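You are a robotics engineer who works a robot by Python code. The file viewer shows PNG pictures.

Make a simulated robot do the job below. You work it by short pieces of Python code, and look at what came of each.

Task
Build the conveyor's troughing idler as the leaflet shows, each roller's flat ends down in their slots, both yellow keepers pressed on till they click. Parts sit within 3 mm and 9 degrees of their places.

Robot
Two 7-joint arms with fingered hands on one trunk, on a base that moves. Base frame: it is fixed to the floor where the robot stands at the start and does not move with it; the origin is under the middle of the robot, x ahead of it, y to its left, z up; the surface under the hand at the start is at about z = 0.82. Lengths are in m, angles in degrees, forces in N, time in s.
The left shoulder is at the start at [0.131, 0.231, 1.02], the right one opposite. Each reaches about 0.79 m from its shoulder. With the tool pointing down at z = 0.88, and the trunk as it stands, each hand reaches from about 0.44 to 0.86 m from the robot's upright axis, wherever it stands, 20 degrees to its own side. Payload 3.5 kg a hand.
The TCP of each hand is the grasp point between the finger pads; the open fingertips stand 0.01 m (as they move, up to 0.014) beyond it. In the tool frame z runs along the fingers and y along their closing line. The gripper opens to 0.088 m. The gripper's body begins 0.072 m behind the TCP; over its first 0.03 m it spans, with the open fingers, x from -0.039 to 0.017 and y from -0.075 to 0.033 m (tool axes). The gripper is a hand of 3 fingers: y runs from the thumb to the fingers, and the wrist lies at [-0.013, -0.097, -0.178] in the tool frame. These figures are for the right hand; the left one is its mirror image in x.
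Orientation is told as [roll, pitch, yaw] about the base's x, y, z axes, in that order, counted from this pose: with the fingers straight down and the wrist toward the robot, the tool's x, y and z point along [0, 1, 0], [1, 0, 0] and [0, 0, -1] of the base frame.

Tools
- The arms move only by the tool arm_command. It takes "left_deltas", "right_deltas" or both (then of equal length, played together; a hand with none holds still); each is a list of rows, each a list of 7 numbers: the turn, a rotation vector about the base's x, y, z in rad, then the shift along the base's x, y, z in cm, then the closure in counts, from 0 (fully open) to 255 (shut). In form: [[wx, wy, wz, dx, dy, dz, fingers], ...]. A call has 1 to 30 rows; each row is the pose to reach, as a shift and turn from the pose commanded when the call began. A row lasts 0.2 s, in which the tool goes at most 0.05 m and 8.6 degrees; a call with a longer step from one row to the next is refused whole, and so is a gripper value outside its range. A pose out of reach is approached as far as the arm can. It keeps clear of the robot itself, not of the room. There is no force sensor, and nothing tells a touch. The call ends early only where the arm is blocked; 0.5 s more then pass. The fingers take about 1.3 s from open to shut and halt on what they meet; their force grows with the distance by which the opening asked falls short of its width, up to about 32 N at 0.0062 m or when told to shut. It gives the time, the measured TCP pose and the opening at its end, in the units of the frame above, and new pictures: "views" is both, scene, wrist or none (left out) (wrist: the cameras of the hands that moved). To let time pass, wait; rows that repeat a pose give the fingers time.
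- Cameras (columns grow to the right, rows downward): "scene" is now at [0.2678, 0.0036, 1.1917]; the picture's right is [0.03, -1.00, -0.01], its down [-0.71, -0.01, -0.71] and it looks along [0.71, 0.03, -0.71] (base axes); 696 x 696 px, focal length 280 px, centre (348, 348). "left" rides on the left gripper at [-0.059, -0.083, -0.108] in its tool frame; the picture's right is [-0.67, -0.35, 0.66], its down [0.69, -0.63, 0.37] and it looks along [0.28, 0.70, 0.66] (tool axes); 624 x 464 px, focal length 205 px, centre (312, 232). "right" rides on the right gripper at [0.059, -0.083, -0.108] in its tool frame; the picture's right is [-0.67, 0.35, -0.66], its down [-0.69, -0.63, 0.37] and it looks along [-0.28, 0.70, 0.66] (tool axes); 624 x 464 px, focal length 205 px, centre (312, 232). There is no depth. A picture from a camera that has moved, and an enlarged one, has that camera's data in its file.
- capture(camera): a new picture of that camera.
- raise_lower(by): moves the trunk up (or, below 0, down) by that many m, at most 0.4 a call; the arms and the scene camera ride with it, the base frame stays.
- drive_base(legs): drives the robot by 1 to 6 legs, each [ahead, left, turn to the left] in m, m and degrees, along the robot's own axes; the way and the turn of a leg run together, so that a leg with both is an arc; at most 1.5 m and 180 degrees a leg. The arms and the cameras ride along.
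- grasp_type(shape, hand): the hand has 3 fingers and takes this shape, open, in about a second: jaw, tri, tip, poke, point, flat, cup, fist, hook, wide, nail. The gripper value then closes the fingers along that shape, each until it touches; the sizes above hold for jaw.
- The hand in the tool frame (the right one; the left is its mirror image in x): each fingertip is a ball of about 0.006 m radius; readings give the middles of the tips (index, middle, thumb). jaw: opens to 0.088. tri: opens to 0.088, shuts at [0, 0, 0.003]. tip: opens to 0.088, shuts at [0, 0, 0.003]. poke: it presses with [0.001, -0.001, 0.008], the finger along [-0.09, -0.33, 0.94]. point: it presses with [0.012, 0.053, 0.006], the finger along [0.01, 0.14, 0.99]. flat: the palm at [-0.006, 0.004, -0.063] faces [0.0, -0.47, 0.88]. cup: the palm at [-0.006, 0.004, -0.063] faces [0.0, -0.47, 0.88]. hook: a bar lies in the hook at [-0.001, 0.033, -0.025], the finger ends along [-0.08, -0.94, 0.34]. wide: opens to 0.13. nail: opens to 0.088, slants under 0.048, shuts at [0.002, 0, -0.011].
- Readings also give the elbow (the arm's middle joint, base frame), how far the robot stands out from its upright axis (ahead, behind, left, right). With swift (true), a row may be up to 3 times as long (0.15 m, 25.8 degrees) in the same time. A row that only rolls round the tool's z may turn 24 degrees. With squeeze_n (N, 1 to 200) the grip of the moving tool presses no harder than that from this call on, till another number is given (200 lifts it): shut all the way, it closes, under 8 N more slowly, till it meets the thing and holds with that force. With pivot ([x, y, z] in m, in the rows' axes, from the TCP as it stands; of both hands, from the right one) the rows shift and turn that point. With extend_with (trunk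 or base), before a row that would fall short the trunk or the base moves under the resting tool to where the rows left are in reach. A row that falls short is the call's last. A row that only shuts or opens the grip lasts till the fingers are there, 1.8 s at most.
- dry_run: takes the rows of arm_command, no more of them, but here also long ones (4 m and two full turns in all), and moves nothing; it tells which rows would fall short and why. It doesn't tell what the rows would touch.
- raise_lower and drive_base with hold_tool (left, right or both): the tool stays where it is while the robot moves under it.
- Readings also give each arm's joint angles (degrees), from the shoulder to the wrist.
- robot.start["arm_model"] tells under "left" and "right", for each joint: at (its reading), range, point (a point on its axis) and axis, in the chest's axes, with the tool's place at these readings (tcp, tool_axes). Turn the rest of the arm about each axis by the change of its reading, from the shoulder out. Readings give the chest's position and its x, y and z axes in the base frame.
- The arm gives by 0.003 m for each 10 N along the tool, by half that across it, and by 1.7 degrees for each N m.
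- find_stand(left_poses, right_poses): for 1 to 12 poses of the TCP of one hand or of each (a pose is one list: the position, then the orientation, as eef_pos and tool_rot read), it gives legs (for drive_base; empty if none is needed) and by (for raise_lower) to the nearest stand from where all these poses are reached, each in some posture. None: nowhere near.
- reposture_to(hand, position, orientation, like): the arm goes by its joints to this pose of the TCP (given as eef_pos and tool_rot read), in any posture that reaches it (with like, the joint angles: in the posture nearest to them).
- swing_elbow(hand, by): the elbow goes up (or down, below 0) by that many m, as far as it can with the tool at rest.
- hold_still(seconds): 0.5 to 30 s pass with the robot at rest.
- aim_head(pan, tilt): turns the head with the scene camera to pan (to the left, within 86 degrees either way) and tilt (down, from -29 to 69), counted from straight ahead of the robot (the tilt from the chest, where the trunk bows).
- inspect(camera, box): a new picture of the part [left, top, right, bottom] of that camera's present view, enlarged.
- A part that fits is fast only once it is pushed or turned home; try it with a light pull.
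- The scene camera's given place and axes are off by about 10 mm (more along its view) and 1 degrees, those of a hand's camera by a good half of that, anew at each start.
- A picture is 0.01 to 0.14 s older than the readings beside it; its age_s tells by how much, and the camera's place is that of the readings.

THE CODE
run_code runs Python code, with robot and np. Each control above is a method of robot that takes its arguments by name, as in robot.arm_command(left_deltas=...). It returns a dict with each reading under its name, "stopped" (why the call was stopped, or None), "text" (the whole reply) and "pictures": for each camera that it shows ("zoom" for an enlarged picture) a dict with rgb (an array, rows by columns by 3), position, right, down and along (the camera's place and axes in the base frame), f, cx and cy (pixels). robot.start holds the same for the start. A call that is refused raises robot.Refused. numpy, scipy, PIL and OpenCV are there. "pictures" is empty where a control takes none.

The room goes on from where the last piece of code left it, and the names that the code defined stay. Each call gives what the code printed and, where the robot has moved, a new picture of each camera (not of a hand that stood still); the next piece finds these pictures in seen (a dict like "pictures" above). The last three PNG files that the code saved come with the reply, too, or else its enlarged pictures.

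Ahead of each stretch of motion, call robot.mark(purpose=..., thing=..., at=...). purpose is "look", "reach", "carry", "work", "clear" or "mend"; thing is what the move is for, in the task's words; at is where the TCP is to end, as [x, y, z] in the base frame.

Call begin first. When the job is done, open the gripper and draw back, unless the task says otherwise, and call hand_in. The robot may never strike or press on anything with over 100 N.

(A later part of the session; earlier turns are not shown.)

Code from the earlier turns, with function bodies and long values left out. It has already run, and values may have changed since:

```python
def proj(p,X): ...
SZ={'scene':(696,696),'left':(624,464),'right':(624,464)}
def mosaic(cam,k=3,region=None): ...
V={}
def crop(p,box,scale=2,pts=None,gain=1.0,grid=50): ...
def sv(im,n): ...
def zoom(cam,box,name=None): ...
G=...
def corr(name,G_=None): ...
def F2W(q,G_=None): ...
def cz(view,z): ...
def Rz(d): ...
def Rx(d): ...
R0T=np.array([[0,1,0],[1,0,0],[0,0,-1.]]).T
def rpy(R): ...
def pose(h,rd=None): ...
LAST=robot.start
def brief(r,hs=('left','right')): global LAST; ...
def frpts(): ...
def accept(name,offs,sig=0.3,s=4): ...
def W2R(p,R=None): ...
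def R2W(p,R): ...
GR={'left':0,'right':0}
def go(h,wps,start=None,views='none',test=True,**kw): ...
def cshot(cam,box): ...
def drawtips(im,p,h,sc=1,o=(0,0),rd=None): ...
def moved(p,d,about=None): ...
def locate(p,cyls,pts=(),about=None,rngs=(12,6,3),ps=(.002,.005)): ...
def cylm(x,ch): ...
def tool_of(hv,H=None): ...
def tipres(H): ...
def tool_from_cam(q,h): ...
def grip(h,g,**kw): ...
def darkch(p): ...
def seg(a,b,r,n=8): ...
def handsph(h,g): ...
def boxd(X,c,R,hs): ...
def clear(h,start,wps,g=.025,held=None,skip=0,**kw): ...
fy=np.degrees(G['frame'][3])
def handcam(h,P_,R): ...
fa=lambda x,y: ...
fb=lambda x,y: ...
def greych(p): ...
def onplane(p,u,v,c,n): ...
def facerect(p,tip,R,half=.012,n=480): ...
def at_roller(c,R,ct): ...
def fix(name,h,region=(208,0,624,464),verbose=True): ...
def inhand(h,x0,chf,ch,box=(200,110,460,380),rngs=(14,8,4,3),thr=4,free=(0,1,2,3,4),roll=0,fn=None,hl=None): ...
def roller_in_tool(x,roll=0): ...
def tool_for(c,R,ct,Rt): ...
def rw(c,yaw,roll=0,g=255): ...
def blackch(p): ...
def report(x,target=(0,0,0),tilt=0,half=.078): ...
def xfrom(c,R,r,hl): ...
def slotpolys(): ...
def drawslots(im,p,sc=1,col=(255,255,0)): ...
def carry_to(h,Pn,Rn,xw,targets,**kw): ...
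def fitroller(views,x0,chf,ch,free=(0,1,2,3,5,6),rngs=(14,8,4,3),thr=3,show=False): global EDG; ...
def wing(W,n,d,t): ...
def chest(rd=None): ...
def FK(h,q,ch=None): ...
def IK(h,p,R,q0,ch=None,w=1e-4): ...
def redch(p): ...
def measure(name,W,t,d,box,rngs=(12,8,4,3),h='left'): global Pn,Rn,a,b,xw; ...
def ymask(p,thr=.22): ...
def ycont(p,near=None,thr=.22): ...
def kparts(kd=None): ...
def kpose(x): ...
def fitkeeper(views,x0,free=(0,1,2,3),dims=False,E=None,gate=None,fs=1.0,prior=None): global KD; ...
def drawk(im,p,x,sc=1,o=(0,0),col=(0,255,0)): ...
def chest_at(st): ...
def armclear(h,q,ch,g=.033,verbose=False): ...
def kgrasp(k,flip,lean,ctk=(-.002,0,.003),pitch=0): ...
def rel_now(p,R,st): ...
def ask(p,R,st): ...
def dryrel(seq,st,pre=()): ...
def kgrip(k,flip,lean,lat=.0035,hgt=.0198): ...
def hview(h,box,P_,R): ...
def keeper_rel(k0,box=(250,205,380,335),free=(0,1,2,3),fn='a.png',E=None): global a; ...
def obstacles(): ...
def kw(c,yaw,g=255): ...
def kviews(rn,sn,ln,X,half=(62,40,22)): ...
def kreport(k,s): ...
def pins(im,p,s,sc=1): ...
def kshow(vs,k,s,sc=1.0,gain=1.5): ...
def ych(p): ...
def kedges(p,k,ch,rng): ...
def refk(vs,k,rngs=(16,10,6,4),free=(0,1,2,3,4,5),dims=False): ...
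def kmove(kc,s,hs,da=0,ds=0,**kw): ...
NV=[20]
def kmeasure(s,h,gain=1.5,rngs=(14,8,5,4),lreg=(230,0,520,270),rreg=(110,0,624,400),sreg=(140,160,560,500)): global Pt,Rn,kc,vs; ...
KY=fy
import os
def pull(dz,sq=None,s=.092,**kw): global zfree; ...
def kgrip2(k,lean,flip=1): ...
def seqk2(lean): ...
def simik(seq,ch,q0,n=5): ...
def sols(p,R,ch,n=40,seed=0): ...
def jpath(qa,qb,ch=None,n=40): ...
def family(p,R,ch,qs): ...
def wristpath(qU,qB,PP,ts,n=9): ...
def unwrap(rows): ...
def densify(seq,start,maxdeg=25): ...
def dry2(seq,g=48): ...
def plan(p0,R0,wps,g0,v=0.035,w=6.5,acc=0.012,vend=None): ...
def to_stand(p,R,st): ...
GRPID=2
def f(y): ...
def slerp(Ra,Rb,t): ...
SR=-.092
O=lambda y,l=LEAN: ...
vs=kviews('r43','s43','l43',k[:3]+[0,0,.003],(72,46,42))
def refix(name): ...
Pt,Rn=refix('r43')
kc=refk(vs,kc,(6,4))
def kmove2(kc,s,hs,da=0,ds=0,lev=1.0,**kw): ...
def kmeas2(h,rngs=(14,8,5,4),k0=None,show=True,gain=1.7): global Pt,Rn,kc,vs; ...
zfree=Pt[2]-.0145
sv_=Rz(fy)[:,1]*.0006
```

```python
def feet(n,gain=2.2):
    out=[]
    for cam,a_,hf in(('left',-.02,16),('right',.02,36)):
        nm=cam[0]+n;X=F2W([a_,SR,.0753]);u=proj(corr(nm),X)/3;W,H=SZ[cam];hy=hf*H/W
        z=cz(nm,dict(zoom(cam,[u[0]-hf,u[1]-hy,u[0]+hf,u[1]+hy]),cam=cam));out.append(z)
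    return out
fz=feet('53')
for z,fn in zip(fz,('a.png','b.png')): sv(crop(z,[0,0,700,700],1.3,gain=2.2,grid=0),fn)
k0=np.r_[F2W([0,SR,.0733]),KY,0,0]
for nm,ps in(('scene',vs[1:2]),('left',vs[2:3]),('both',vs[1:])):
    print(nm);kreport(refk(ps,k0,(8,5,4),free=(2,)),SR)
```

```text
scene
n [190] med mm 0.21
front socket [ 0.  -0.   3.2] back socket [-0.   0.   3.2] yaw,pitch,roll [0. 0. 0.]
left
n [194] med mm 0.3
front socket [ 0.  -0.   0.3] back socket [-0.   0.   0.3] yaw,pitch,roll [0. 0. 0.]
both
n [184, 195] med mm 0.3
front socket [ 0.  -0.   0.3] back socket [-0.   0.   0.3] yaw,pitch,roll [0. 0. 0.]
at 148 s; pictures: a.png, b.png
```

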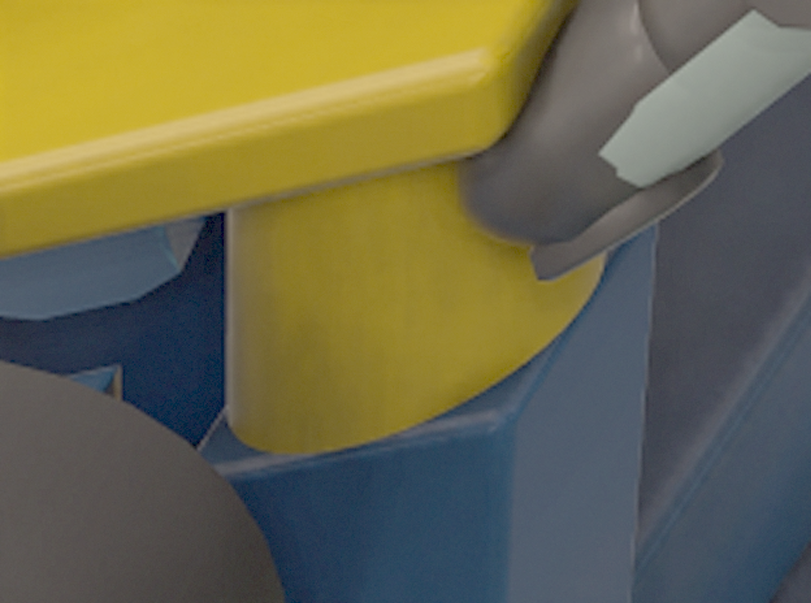

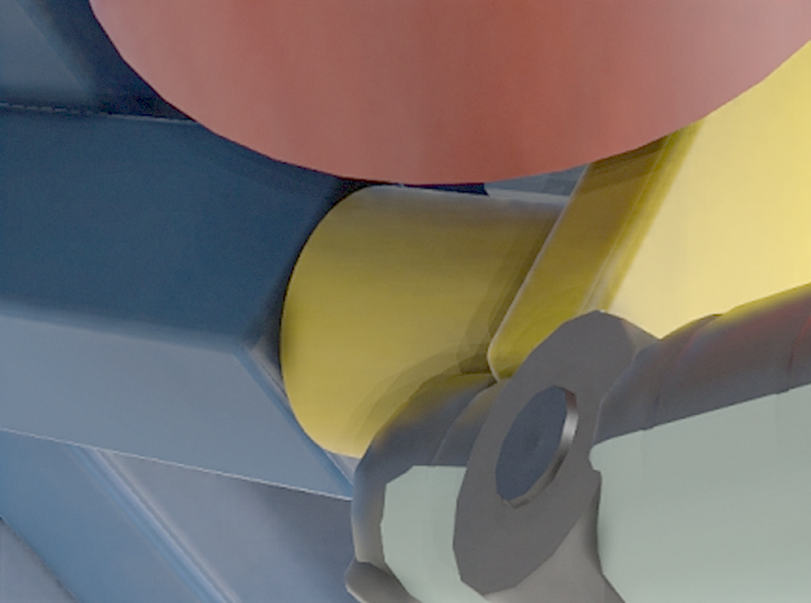

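```python
dz=.0075
r=robot.arm_command(right_deltas=[[0,0,0,0,0,dz*100*(i+1)/3,255] for i in range(3)],views='none',squeeze_n=6);brief(r,('right',));zfree+=dz;print(r['right_fingertips'])
kmeas2(.0005);print('free z',zfree,'hand z',Pt[2])
os.remove('b.png')
```

```text
t 149.2 stopped None base [0.0045, -0.3228, 20.5] chest [0.0689, -0.2964, 1.0094]
right [0.3943, -0.2303, 0.9108] [-22.2, 1.8, -171.1] gap 0.0474 q [91.4, 54.8, -48.5, 114.0, -84.2, 104.7, 53.8] elbow [0.5051, -0.544, 0.9971]
[[0.0065, 0.0266, 0.0042], [-0.0091, 0.0293, 0.0041], [-0.001, -0.0339, 0.0032]]
s54 60 58
scene dv [ 0.367   0.1066 -0.096 ] [ 0.0084 -0.0197 -0.0161]
l54 65 65
n [227, 219] med mm 0.15
scene+left
front socket [-0.2  0.2  0.3] back socket [-0.2  0.1  0. ] yaw,pitch,roll [-0.2  0.5  1.2]
n [42, 226, 219] med mm 0.15
all
front socket [-0.2  0.2  0.4] back socket [-0.2  0.1  0. ] yaw,pitch,roll [-0.2  0.5  1.3]
index [-26.8  -8.5   9.2]  middle [-30.    6.   14.8]  thumb [33.4 -0.8 15.2]  
hand [ 0.3951 -0.2299  0.9099] [ -22.2    1.8 -171. ] over keeper [ 0.1 -3.8 16.4]
free z 0.9088561593940231 hand z 0.9099241738348677
at 149 s; pictures: scene, right, a.png, c.png
```

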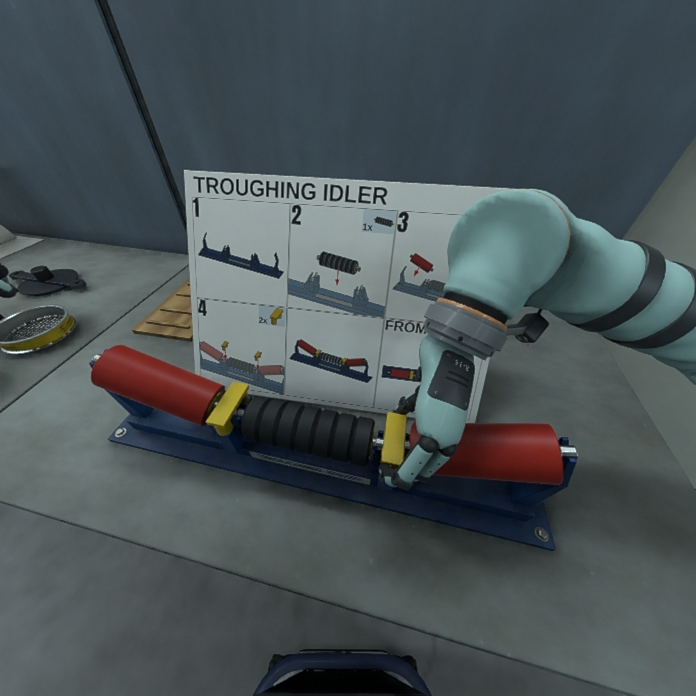

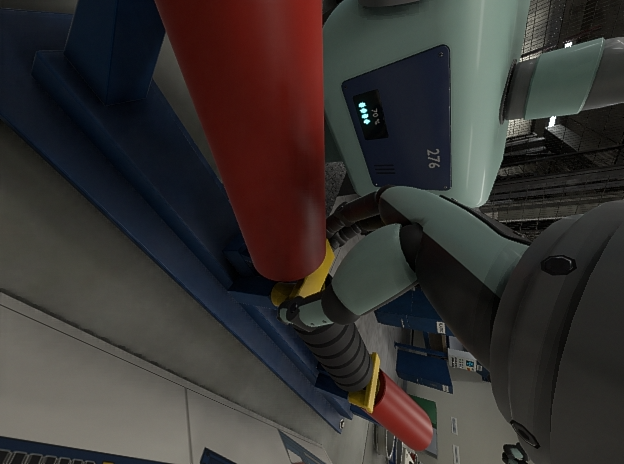

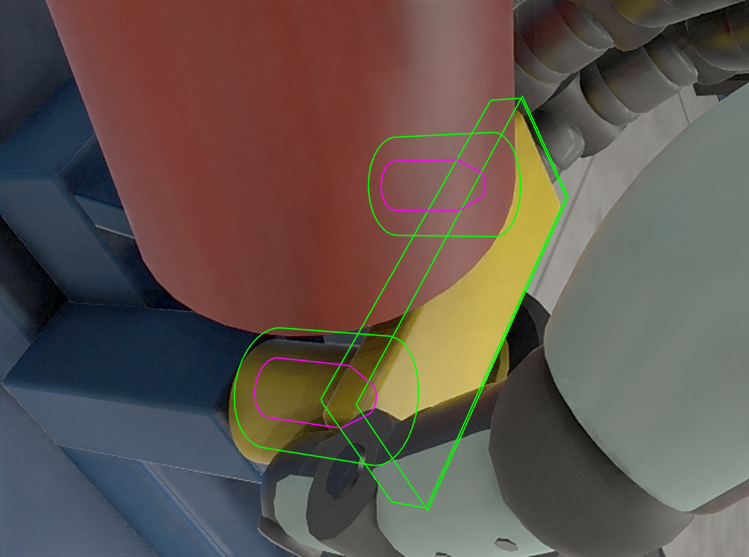

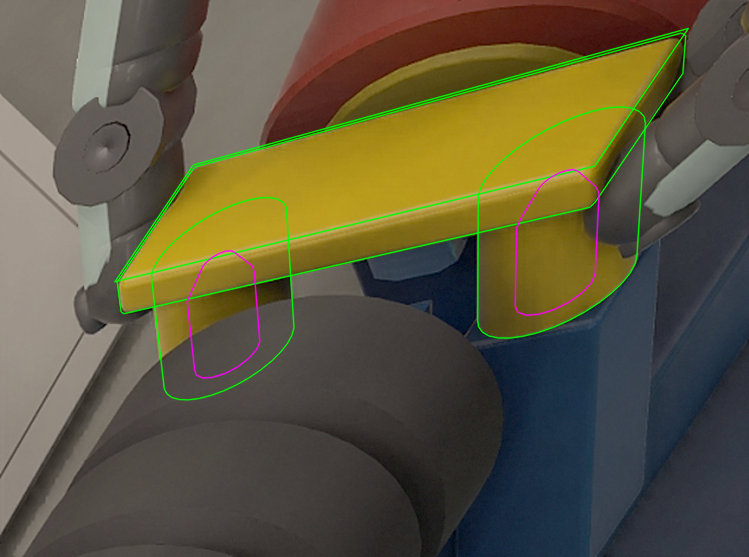

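```python
dz=.0025
r=robot.arm_command(right_deltas=[[0,0,0,0,0,dz*100,255]],views='none');brief(r,('right',));zfree+=dz;print(r['right_fingertips'])
kmeas2(.0005);print('free z',zfree,'hand z',Pt[2])
os.remove('b.png')
```

```text
t 149.7 stopped None base [0.0045, -0.3228, 20.5] chest [0.0693, -0.2961, 1.0094]
right [0.3925, -0.2302, 0.9112] [-22.2, 1.6, -171.1] gap 0.0483 q [91.5, 54.7, -48.4, 114.0, -84.0, 104.7, 54.2] elbow [0.5053, -0.5451, 0.9996]
[[0.0062, 0.0262, 0.0022], [-0.0084, 0.0283, 0.0044], [-0.0011, -0.0352, 0.003]]
s55 60 58
scene dv [ 0.3514  0.1275 -0.0666] [ 0.0153 -0.0197 -0.0155]
l55 65 65
n [223, 219] med mm 0.15
scene+left
front socket [-0.4  0.7  1.7] back socket [-0.4  0.1  0.9] yaw,pitch,roll [-0.8  1.2  0.7]
n [12, 224, 222] med mm 0.15
all
front socket [-0.4  0.7  1.7] back socket [-0.5  0.1  0.9] yaw,pitch,roll [-0.8  1.2  0.7]
index [-29.   -8.6  11.9]  middle [-31.6   5.8  15.1]  thumb [32.1  0.2 16.8]  
hand [ 0.3924 -0.2293  0.9121] [ -22.3    1.6 -171.1] over keeper [-2.4 -3.4 17.5]
free z 0.911356159394023 hand z 0.9121299485206716
at 150 s; pictures: scene, a.png, c.png
```

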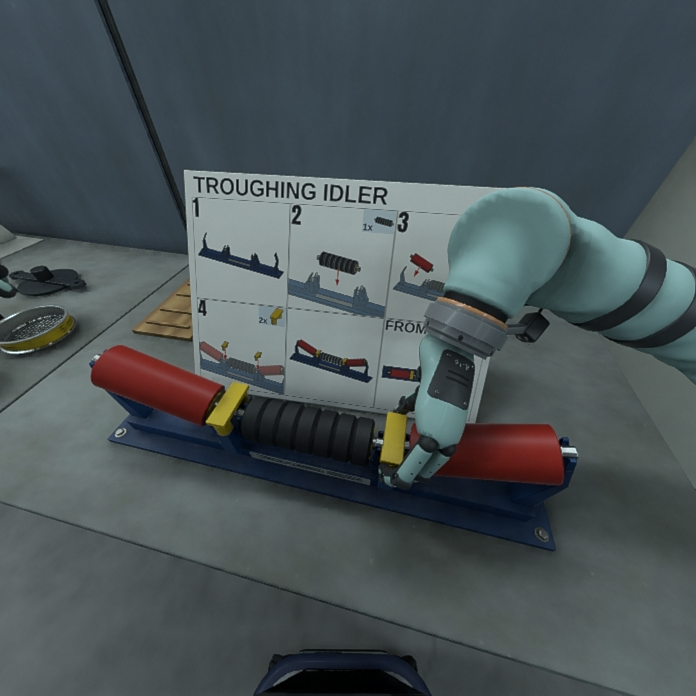

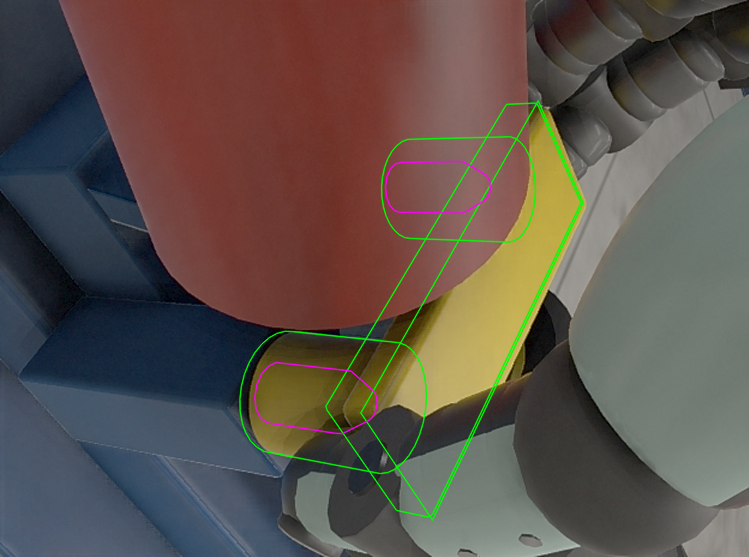

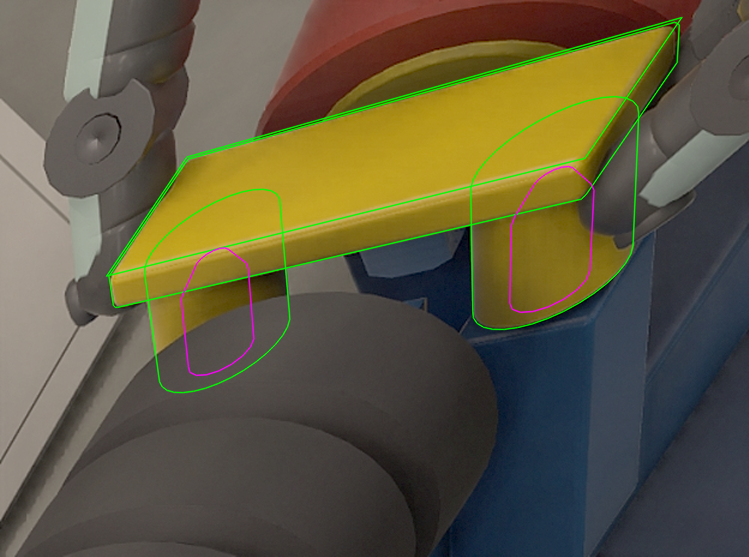

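```python
robot.mark(purpose='mend',thing='right keeper: lift clear and press home again',at=[float(a) for a in Pt+[0,0,.016]])
r=robot.arm_command(right_deltas=[[0,0,0,0,0,.35,255],[0,0,0,.01,-.01,1.05,255],[0,0,0,.03,-.03,1.55,255]],squeeze_n=8,views='none');brief(r,('right',))
kmeas2(.017,rngs=(20,12,8,5,4));os.remove('b.png')
```

```text
t 151.3 stopped None base [0.0045, -0.3228, 20.5] chest [0.0673, -0.2961, 1.0092]
right [0.3945, -0.2307, 0.9271] [-22.3, 1.6, -171.1] gap 0.0468 q [93.1, 54.9, -47.4, 113.2, -82.8, 106.0, 54.4] elbow [0.5049, -0.5445, 1.0053]
s56 60 59
scene dv [ 0.2589  0.0976 -0.1651] [ 0.0084 -0.0174 -0.0157]
l56 65 63
n [226, 344] med mm 0.14
scene+left
front socket [-1.5  2.3 18.1] back socket [-1.5  1.2 17.1] yaw,pitch,roll [-1.5  1.4  2.4]
n [88, 225, 347] med mm 0.14
all
front socket [-1.4  2.2 18. ] back socket [-1.4  1.1 17.1] yaw,pitch,roll [-1.6  1.4  2.3]
index [-26.5 -10.9  10. ]  middle [-29.7   3.2  13.8]  thumb [33.3 -1.9 15.6]  
hand [ 0.3938 -0.2302  0.9262] [ -22.4    1.6 -171.2] over keeper [ 0.3 -5.4 15.4]
at 151 s; pictures: scene, right, a.png, c.png
```

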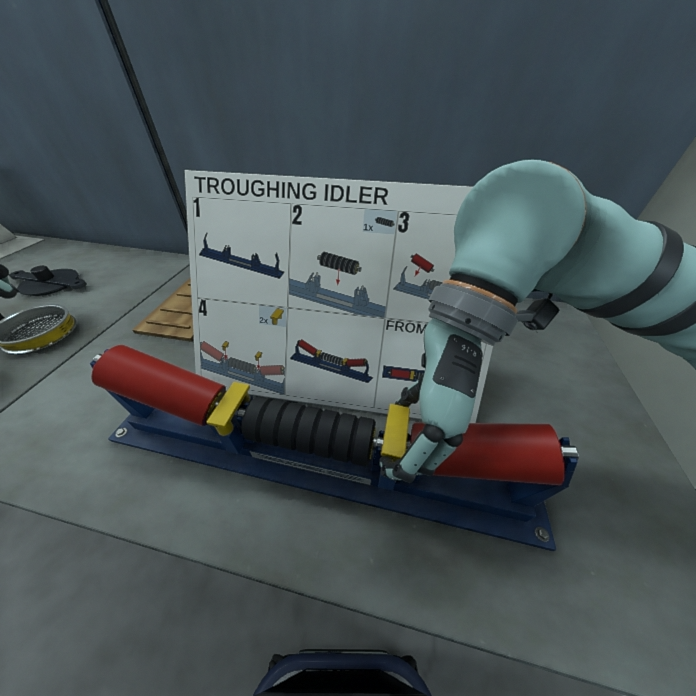

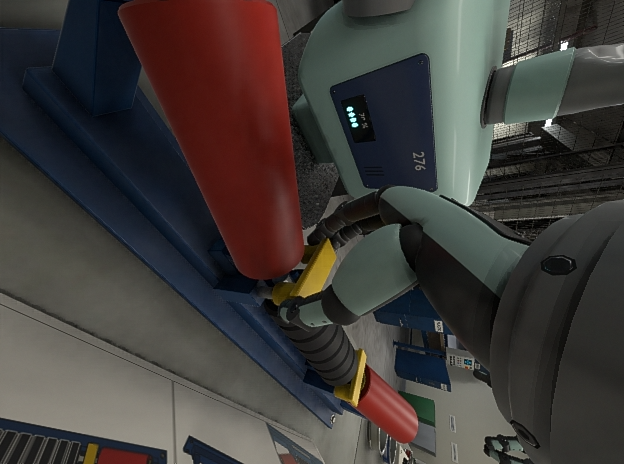

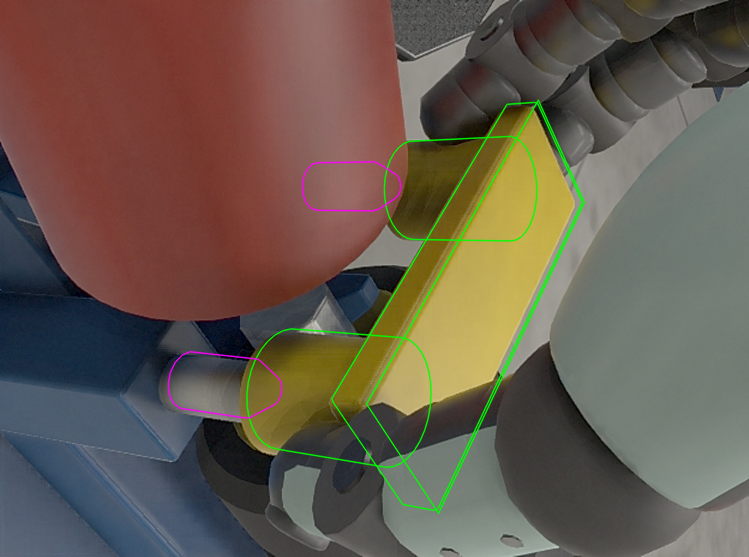

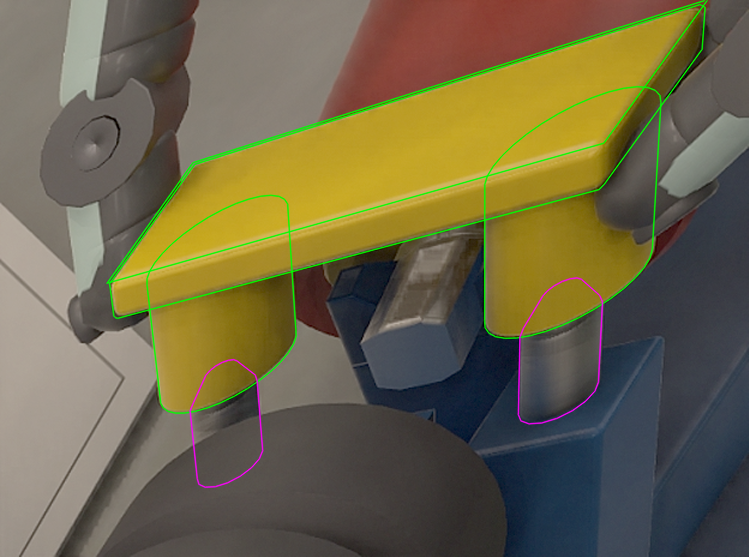

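```python
robot.mark(purpose='carry',thing='second yellow keeper',at=[float(a) for a in Pt-[0,0,.014]])
r=kmove2(kc,SR,[.0172,.014,.0035],lev=.6,v=.004,w=2,acc=.003,vend=.002)
kmeas2(.0035,rngs=(20,12,8,5,4));os.remove('b.png');os.remove('a.png')
```

```text
rows 5
t 152.8 stopped None base [0.0045, -0.3228, 20.5] chest [0.0671, -0.2965, 1.0092]
right [0.3948, -0.2316, 0.9132] [-20.8, 2.5, -169.3] gap 0.0467 q [93.3, 54.4, -49.8, 112.9, -84.6, 106.8, 52.0] elbow [0.5045, -0.5404, 1.0057]
s57 59 58
scene dv [ 0.3335  0.1454 -0.1662] [ 0.0152 -0.0142 -0.0143]
l57 65 63
n [227, 243] med mm 0.13
scene+left
front socket [-0.   0.5  4.1] back socket [-0.   0.6  4. ] yaw,pitch,roll [ 0.1  0.2 -0.1]
n [64, 227, 247] med mm 0.15
all
front socket [-0.   0.6  4.2] back socket [-0.   0.6  4. ] yaw,pitch,roll [-0.1  0.3 -0.1]
index [-25.9 -10.2  10.4]  middle [-29.    3.8  15.4]  thumb [32.6 -0.1 16.9]  
hand [ 0.3957 -0.2304  0.914 ] [ -21.     2.5 -169.4] over keeper [ 0.6 -4.8 16.7]
at 153 s; pictures: scene, right, c.png
```

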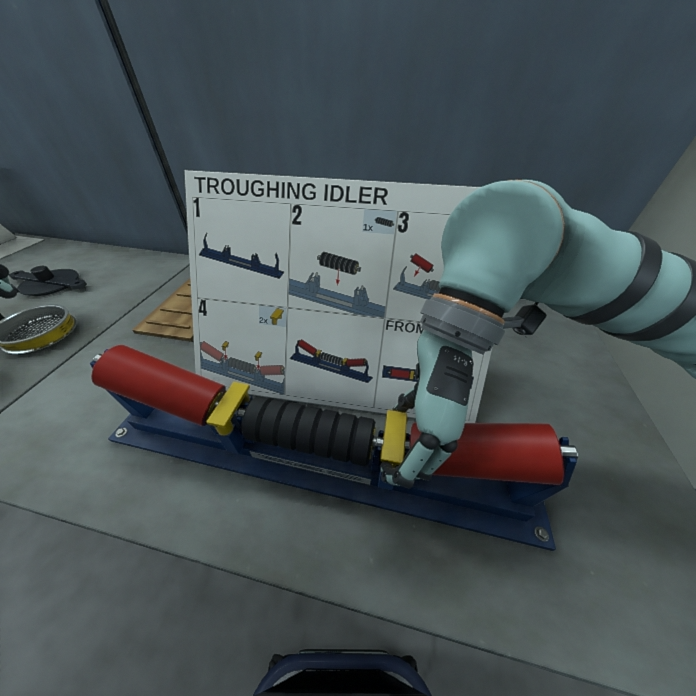

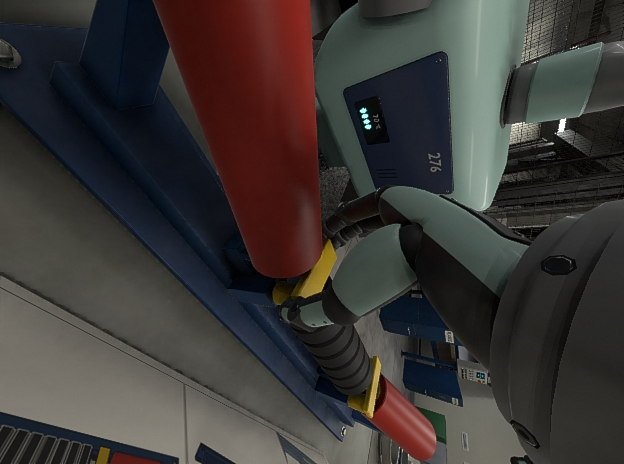

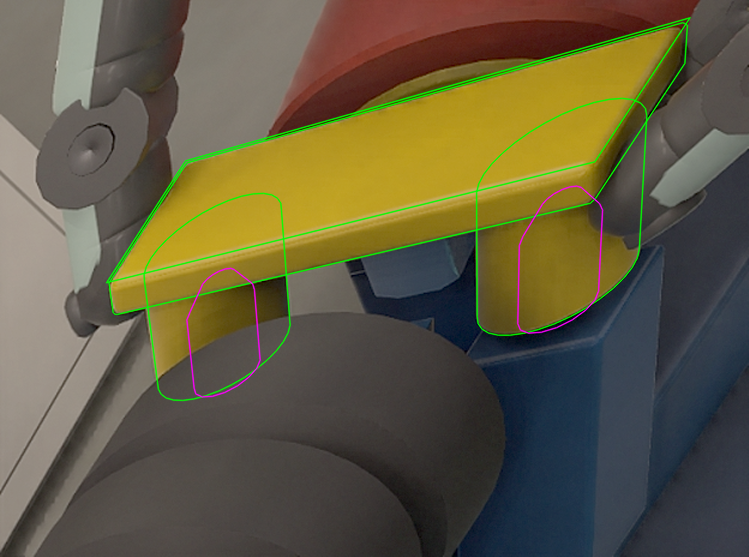

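```python
Rtop=Rz(KY+180)@Rx(-3)@R0T
def ptop(hplate,s=SR,R=None):
    "TCP with the fingertip balls just touching a plate whose sockets stand at hplate"
    R=Rtop if R is None else R
    return F2W([0,s,.0733+hplate+.0241+.006])-R@[-.001,-.0005,.003]
phov=ptop(.0012+.005)
robot.mark(purpose='reach',thing='top of the right keeper',at=[float(a) for a in ptop(.0012)])
p0,R0_=W2R(Pt,Rn)
rows=[[0,0,0,0,0,0,56]]+plan(p0,R0_,[W2R(Pt+(phov-Pt)*[.4,.4,.6],slerp(Rn,Rtop,.45))+(56,),W2R(phov,Rtop)+(60,)],56,v=.012,w=5,acc=.005)
rows+=[rows[-1][:6]+[180]];print(np.round(rows,2));t=robot.dry_run(right_deltas=rows)['text'];print(t)
if 'every row' in t:
    r=robot.arm_command(right_deltas=rows,views='none',squeeze_n=32);GR['right']=180;brief(r,('right',));print(r['right_fingertips'])
    kmeas2(.0012,rngs=(20,12,8,5,4))
```

```text
[[  0.     0.     0.     0.     0.     0.    56.  ]
 [ -0.05  -0.    -0.01  -0.01   0.04   0.42  56.  ]
 [ -0.13  -0.    -0.02  -0.03   0.1    1.02  56.  ]
 [ -0.21  -0.01  -0.03  -0.05   0.18   1.46  57.  ]
 [ -0.28  -0.01  -0.04  -0.07   0.26   1.75  59.  ]
 [ -0.32  -0.01  -0.05  -0.08   0.29   1.85  60.  ]
 [ -0.32  -0.01  -0.05  -0.08   0.29   1.85 180.  ]]
every row is in reach
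right fingertips at the last pose, as now bent (base frame): [[0.37, -0.237, 0.929], [0.365, -0.224, 0.929], [0.428, -0.222, 0.93]]
t 156.8 stopped None base [0.0045, -0.3228, 20.5] chest [0.0673, -0.2958, 1.0092]
right [0.3963, -0.2271, 0.9326] [-2.8, 0.1, -171.6] gap 0.0222 q [105.0, 48.0, -58.9, 103.3, -86.5, 120.3, 56.6] elbow [0.5064, -0.4889, 1.0438]
[[0.0047, 0.0153, 0.0018], [-0.009, 0.0169, 0.0032], [-0.0003, -0.0143, 0.0021]]
s58 52 51
scene dv [ 0.3579  0.1604 -0.1553] [ 0.0159 -0.0218 -0.0171]
l58 65 63
n [120, 222] med mm 0.16
scene+left
front socket [-0.5 -0.2  1.3] back socket [-0.5 -0.3  1.1] yaw,pitch,roll [-0.1  0.3  0.8]
n [33, 121, 220] med mm 0.16
all
front socket [-0.5 -0.2  1.4] back socket [-0.5 -0.3  1.1] yaw,pitch,roll [-0.1  0.3  0.8]
index [-15.2  -4.3  35.4]  middle [-16.8   9.4  34.5]  thumb [14.4  0.9 35.5]  
hand [ 0.3951 -0.2267  0.932 ] [  -2.8    0.2 -171.5] over keeper [ 0.3 -0.1 37.5]
at 157 s; pictures: scene, right, a.png, b.png, c.png
```

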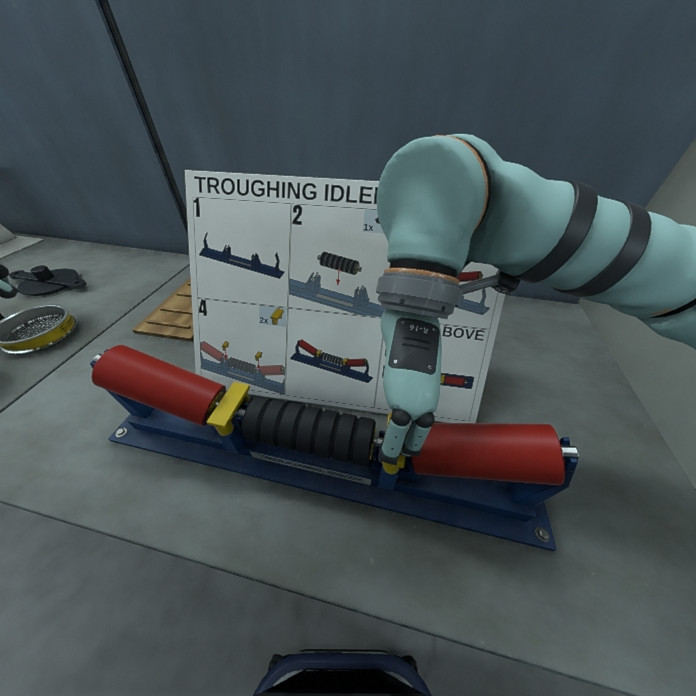

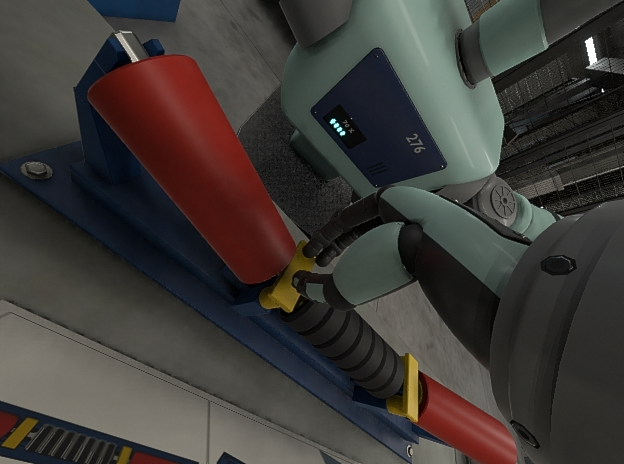

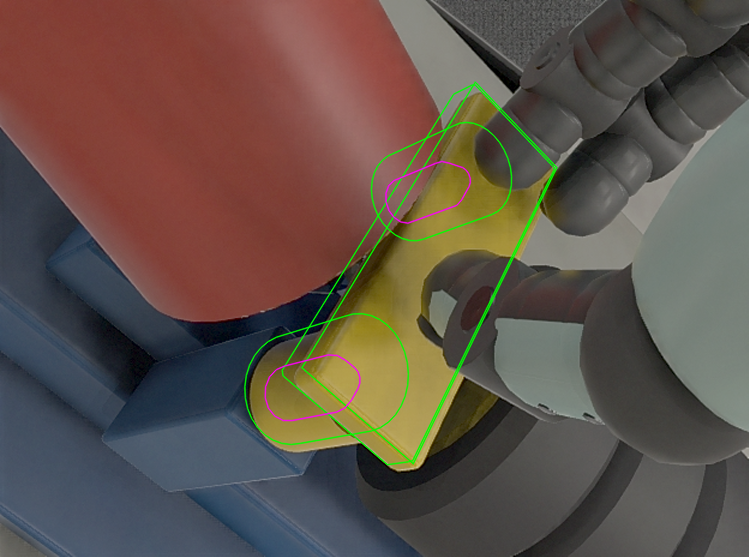

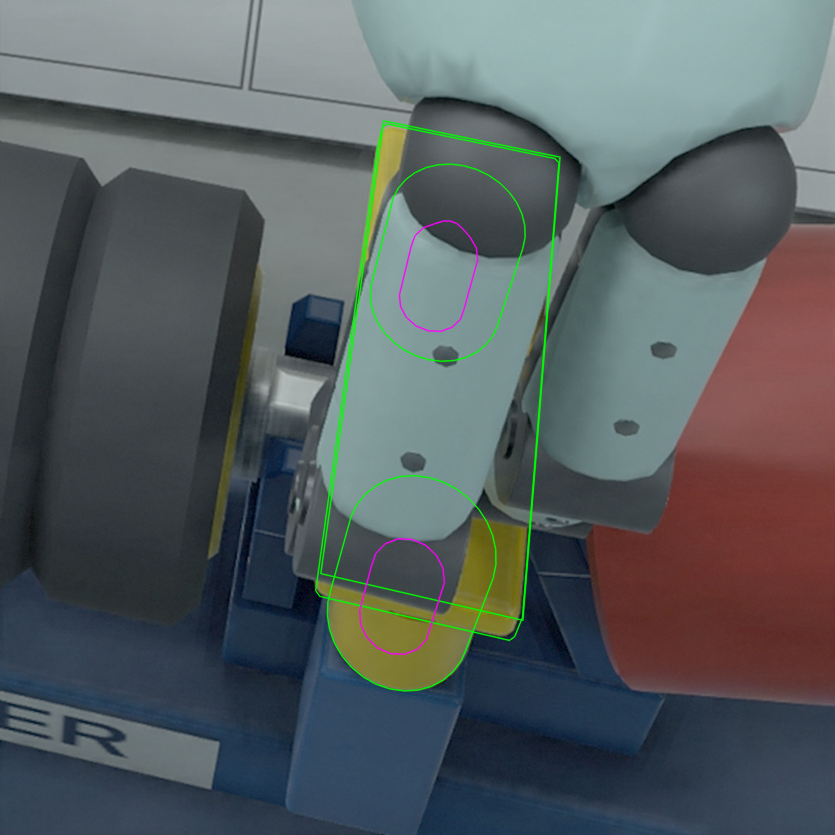

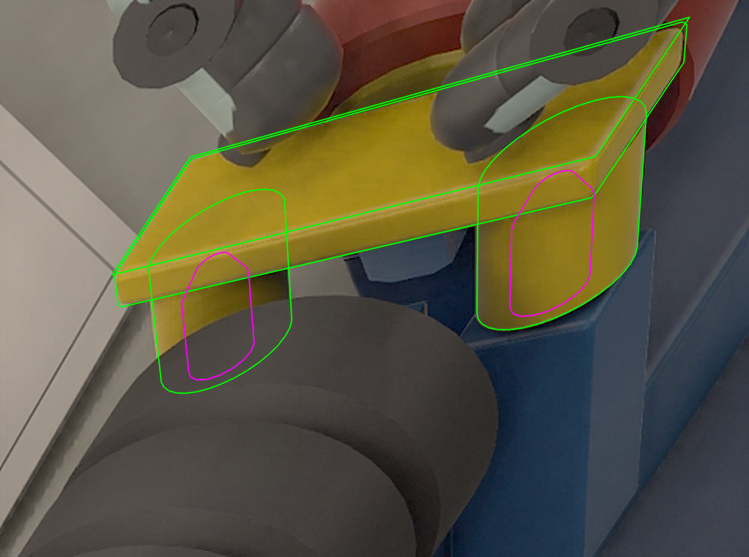

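```python
robot.mark(purpose='work',thing='press the right yellow keeper till it clicks',at=[float(a) for a in ptop(0)])
zfree=Pt[2];sh=Rz(fy)[:,1]*-.15
def step(dz,n=1,side=0,g=None):
    global zfree
    r=robot.arm_command(right_deltas=[[0,0,0,sh[0]*side*min(1,(i+1)*2/n),sh[1]*side*min(1,(i+1)*2/n),dz*100*(i+1)/n,g or GR['right']] for i in range(n)],views='none');zfree+=dz
    brief(r,());print(r['right_eef_pos'],r['right_tool_rot'],r['right_fingertips'])
def quick(h=.0006):
    global kq
    NV[0]+=1;n=str(NV[0]+10);fix('l'+n,'left',(200,0,560,270),verbose=False)
    k=np.r_[F2W([0,SR,.0733+h]),KY,0,0];v=kviews(None,None,'l'+n,k[:3]+[0,0,.006],(72,46,42))
    kq=refk(v,np.r_[F2W([-.0004,SR,.0733+h]),KY,.3,.8],(10,6,4),free=(2,));print('h %.2f  hand z %.4f free z %.4f  force~%.1f'%((kq[2]-.8933)*1e3,LAST['right_eef_pos'][2],zfree,(LAST['right_eef_pos'][2]-zfree)/.0003));return v[0]
quick()
step(-.0075,3,1);v=quick();sv(crop(v,[0,0,700,700],1.2,gain=1.7,grid=0),'a.png')
```

```text
l59 65 63
n [222] med mm 0.32
h 1.33  hand z 0.9326 free z 0.9320  force~1.9
t 157.6 stopped None base [0.0045, -0.3228, 20.5] chest [0.0674, -0.2957, 1.0094]
[0.3956, -0.2305, 0.9274] [-2.8, 0.2, -171.6] [[0.0057, 0.0177, 0.003], [-0.0087, 0.0181, 0.0029], [-0.0002, -0.0203, 0.0018]]
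l60 65 65
n [194] med mm 0.29
h 0.53  hand z 0.9274 free z 0.9245  force~9.6
at 158 s; pictures: scene, right, a.png
```

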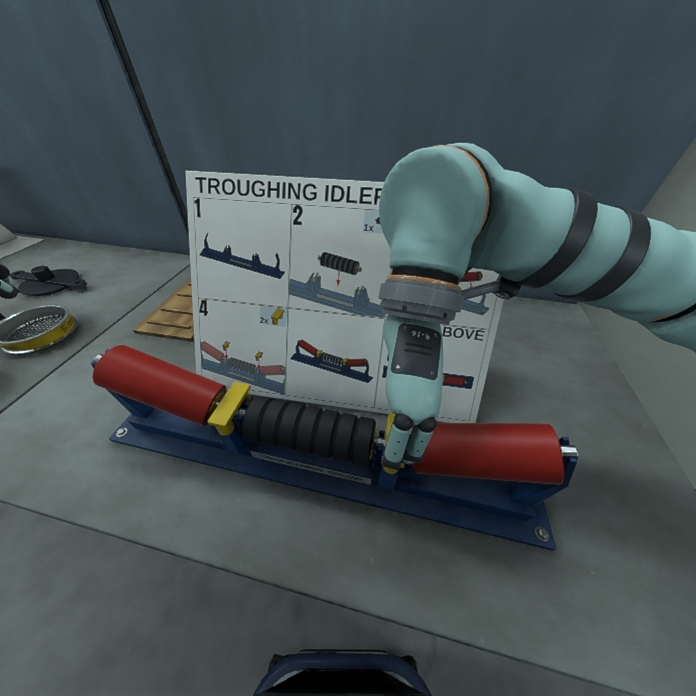

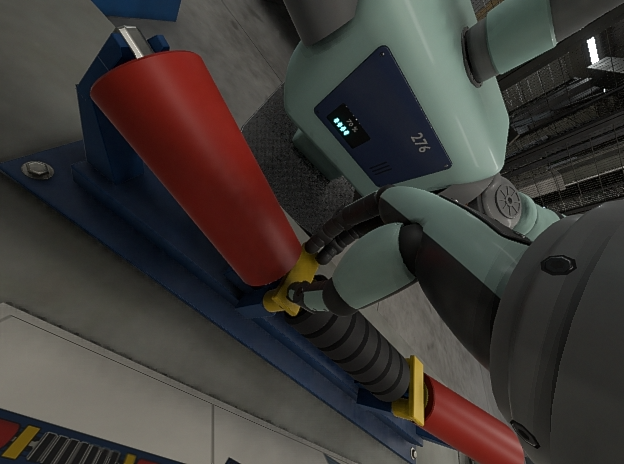

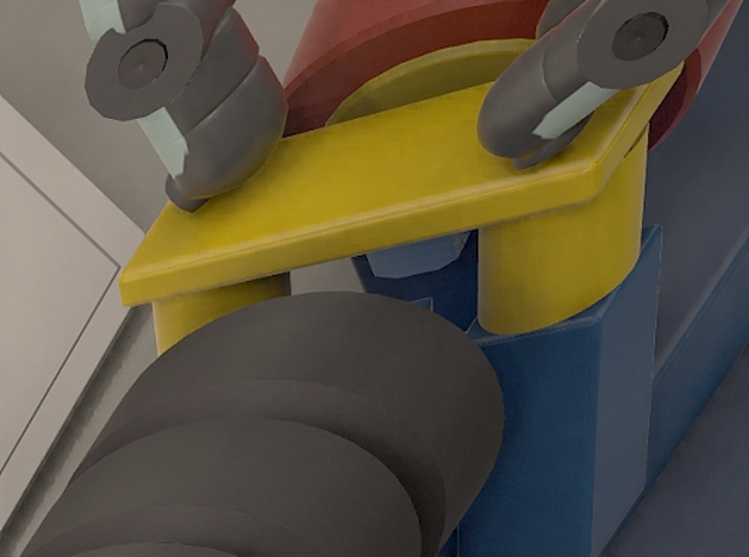

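```python
kmeas2(.0005,rngs=(10,6,4),show=False)
step(-.004,2);v=quick()
if abs(LAST['right_fingertips'][2][1])<.025:
    step(-.006,3);v=quick()
kmeas2(.0005,rngs=(10,6,4));os.remove('b.png')
```

```text
s61 53 51
scene dv [ 0.33    0.1531 -0.0931] [ 0.014  -0.0181 -0.0144]
l61 65 65
n [121, 198] med mm 0.13
scene+left
front socket [-0.1 -0.1  0.2] back socket [-0.1 -0.2 -0.1] yaw,pitch,roll [-0.1  0.4  1.7]
n [29, 123, 196] med mm 0.14
all
front socket [-0.2  0.   0.3] back socket [-0.2 -0.2 -0.1] yaw,pitch,roll [-0.3  0.6  1.7]
index [-18.3  -7.9  29.8]  middle [-18.9   6.5  30.1]  thumb [19.6 -1.7 31.7]  
hand [ 0.3951 -0.2294  0.9265] [  -2.7    0.2 -171.6] over keeper [ 0.1 -3.1 33.1]
t 158.6 stopped None base [0.0045, -0.3228, 20.5] chest [0.0672, -0.2955, 1.0091]
[0.3945, -0.23, 0.9272] [-2.6, 0.0, -171.6] [[0.005, 0.0176, 0.0031], [-0.0087, 0.0181, 0.0029], [-0.0007, -0.0211, 0.0035]]
l62 65 65
n [191] med mm 0.22
h 0.44  hand z 0.9272 free z 0.9205  force~22.2
t 159.5 stopped None base [0.0046, -0.3228, 20.5] chest [0.065, -0.2957, 1.0094]
[0.3934, -0.2302, 0.9257] [-2.7, 0.4, -171.5] [[0.0058, 0.0177, 0.0034], [-0.0087, 0.0181, 0.0029], [-0.0005, -0.0214, 0.003]]
l63 65 63
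n [187] med mm 0.23
h 0.48  hand z 0.9257 free z 0.9145  force~37.2
s64 53 51
scene dv [ 0.3153  0.1569 -0.2257] [ 0.0167 -0.0181 -0.0148]
l64 65 63
n [116, 195] med mm 0.12
scene+left
front socket [-0.1 -0.1  0.2] back socket [-0.1 -0.2 -0. ] yaw,pitch,roll [-0.1  0.4  1.6]
n [88, 116, 193] med mm 0.14
all
front socket [-0.1 -0.1  0.2] back socket [-0.1 -0.2  0. ] yaw,pitch,roll [-0.1  0.3  1.5]
index [-19.4  -9.   30.2]  middle [-19.9   5.5  31. ]  thumb [19.7 -2.5 31.2]  
hand [ 0.3942 -0.2306  0.9273] [  -2.8    0.4 -171.5] over keeper [-1.  -4.2 33.8]
at 160 s; pictures: scene, a.png, c.png
```

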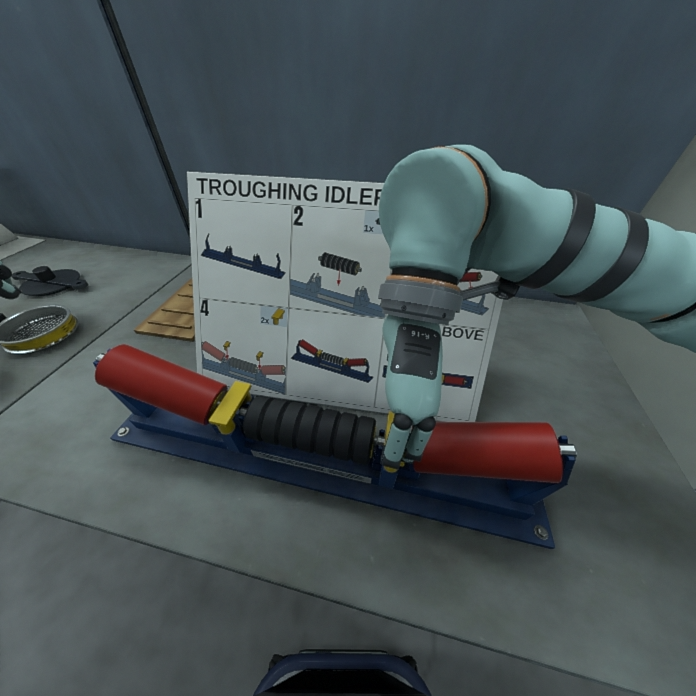

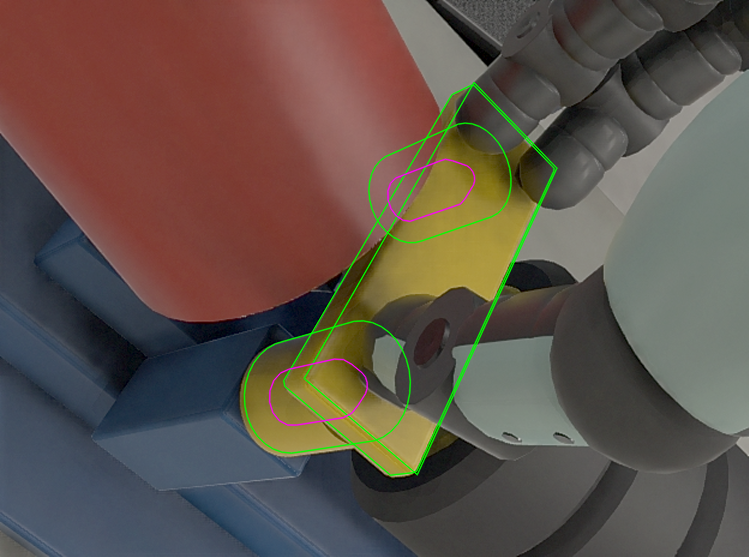

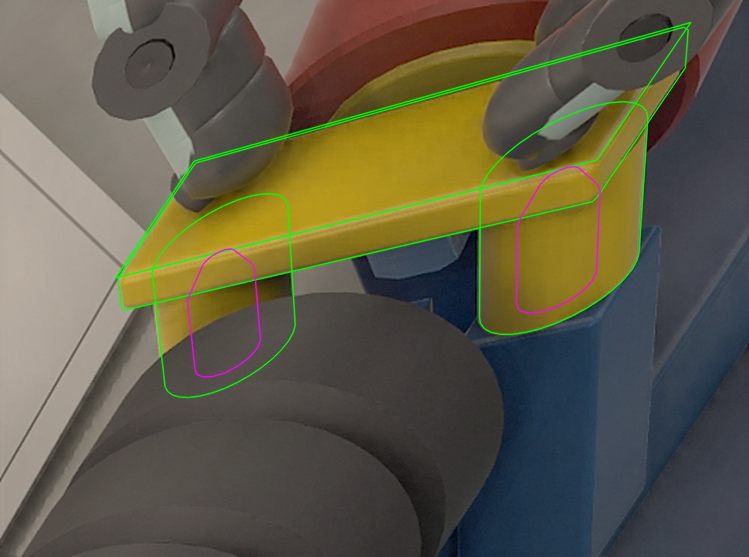

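```python
robot.mark(purpose='clear',thing='right yellow keeper',at=[float(a) for a in Pt+[0,0,.008]])
rows=[[0,0,0,0,0,z_,180] for z_ in(.4,1.0,1.6,2.0)]
r=robot.arm_command(right_deltas=rows,views='none');zfree+=.02;brief(r,('right',))
kmeas2(.0006,rngs=(14,8,5,4));os.remove('b.png')
```

```text
t 160.8 stopped None base [0.0045, -0.3228, 20.5] chest [0.0686, -0.2958, 1.008]
right [0.396, -0.2296, 0.9338] [-2.7, 0.2, -171.6] gap 0.0257 q [105.3, 48.4, -58.8, 103.5, -86.2, 120.5, 56.5] elbow [0.5094, -0.493, 1.0464]
s65 53 51
scene dv [ 0.3215  0.198  -0.1782] [ 0.0161 -0.0211 -0.0161]
l65 65 64
n [142, 242] med mm 0.14
scene+left
front socket [-0.1 -0.2  0.2] back socket [-0.1 -0.2 -0.1] yaw,pitch,roll [0.1 0.4 0.9]
n [18, 145, 242] med mm 0.15
all
front socket [-0.1 -0.2  0.2] back socket [-0.1 -0.2 -0.1] yaw,pitch,roll [-0.   0.5  0.8]
index [-17.2  -6.8  38. ]  middle [-17.1   7.   38.3]  thumb [21.1 -1.7 38.1]  
hand [ 0.3968 -0.2285  0.9344] [  -2.8    0.3 -171.6] over keeper [ 1.6 -2.1 41.1]
at 161 s; pictures: scene, right, a.png, c.png
```

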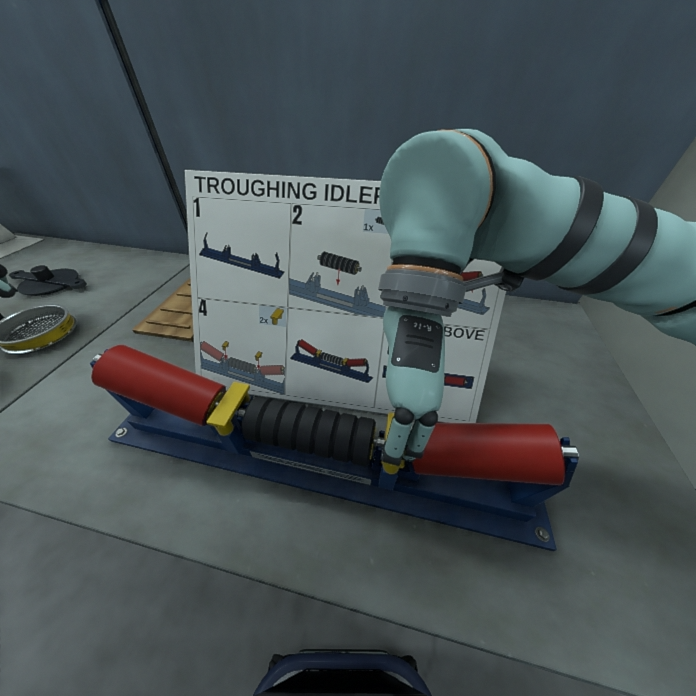

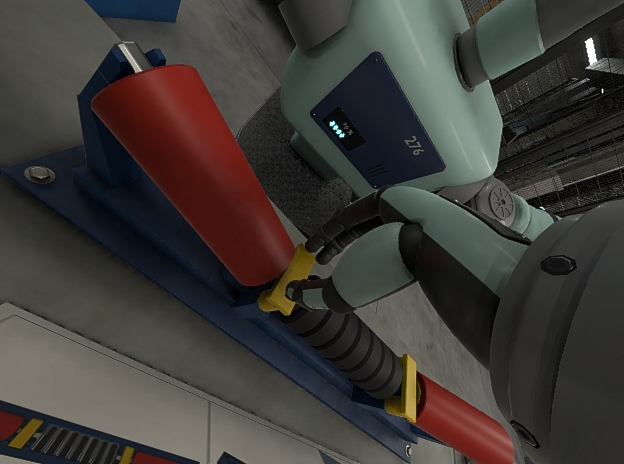

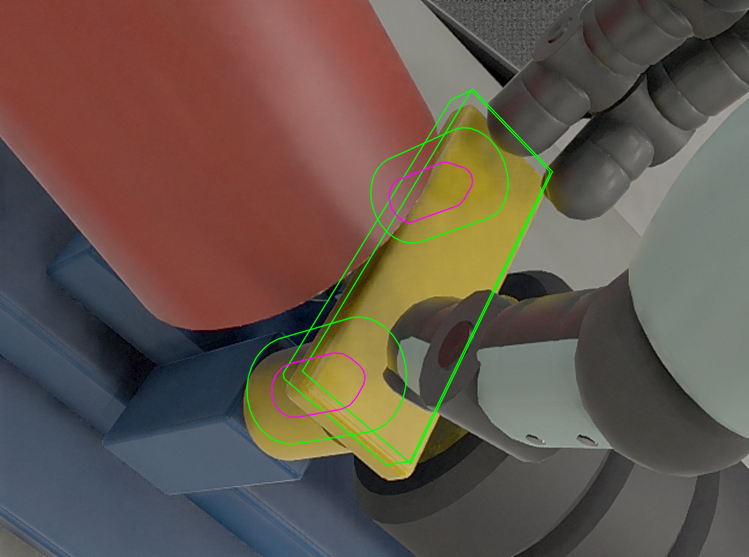

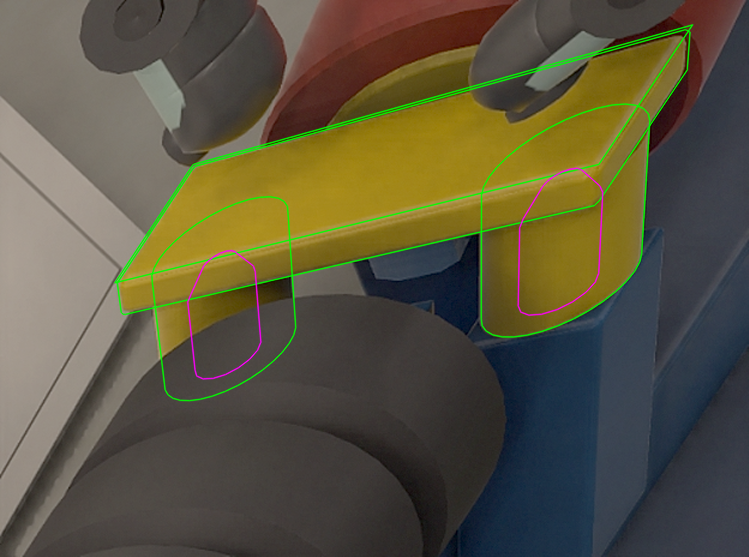

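```python
ppl=F2W([0,SR,.0733+.0218])-Rtop@[-.0015,-.0003,.003]
Pm=(Pt+R2W(*pose('right'))[0])/2
robot.mark(purpose='work',thing='light pull on the right keeper',at=[float(a) for a in ppl])
p0,R0_=W2R(Pm,Rn)
rows=[[0,0,0,0,0,0,66]]+plan(p0,R0_,[W2R(ppl,Rn)+(66,)],66,v=.008,acc=.004,vend=.003)
r=robot.arm_command(right_deltas=rows,views='none');GR['right']=66;brief(r,('right',));print(r['right_fingertips'])
kmeas2(.0003,rngs=(10,6,4));os.remove('b.png')
```

```text
t 162.6 stopped None base [0.0045, -0.3228, 20.5] chest [0.0685, -0.2959, 1.0081]
right [0.3946, -0.2291, 0.9184] [-2.7, 0.2, -171.6] gap 0.0666 q [103.4, 48.3, -59.5, 104.6, -87.0, 118.7, 56.9] elbow [0.5076, -0.4926, 1.0352]
[[0.0043, 0.0383, 0.0033], [-0.0094, 0.0373, 0.0034], [-0.0002, -0.0388, 0.0027]]
s66 53 51
scene dv [ 0.3597  0.1487 -0.1772] [ 0.0142 -0.0208 -0.0191]
l66 65 64
n [94, 246] med mm 0.11
scene+left
front socket [-0.1  0.4  0.4] back socket [-0.1 -0.  -0.1] yaw,pitch,roll [-0.6  0.8  1.5]
n [76, 94, 246] med mm 0.12
all
front socket [-0.1  0.4  0.4] back socket [-0.1  0.  -0.1] yaw,pitch,roll [-0.6  0.8  1.6]
index [-39.5  -7.2  20.3]  middle [-38.8   6.5  20.5]  thumb [37.5 -1.5 22.3]  
hand [ 0.3944 -0.2292  0.9178] [  -2.8    0.2 -171.5] over keeper [-0.6 -3.2 24.3]
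at 163 s; pictures: scene, right, a.png, c.png
```

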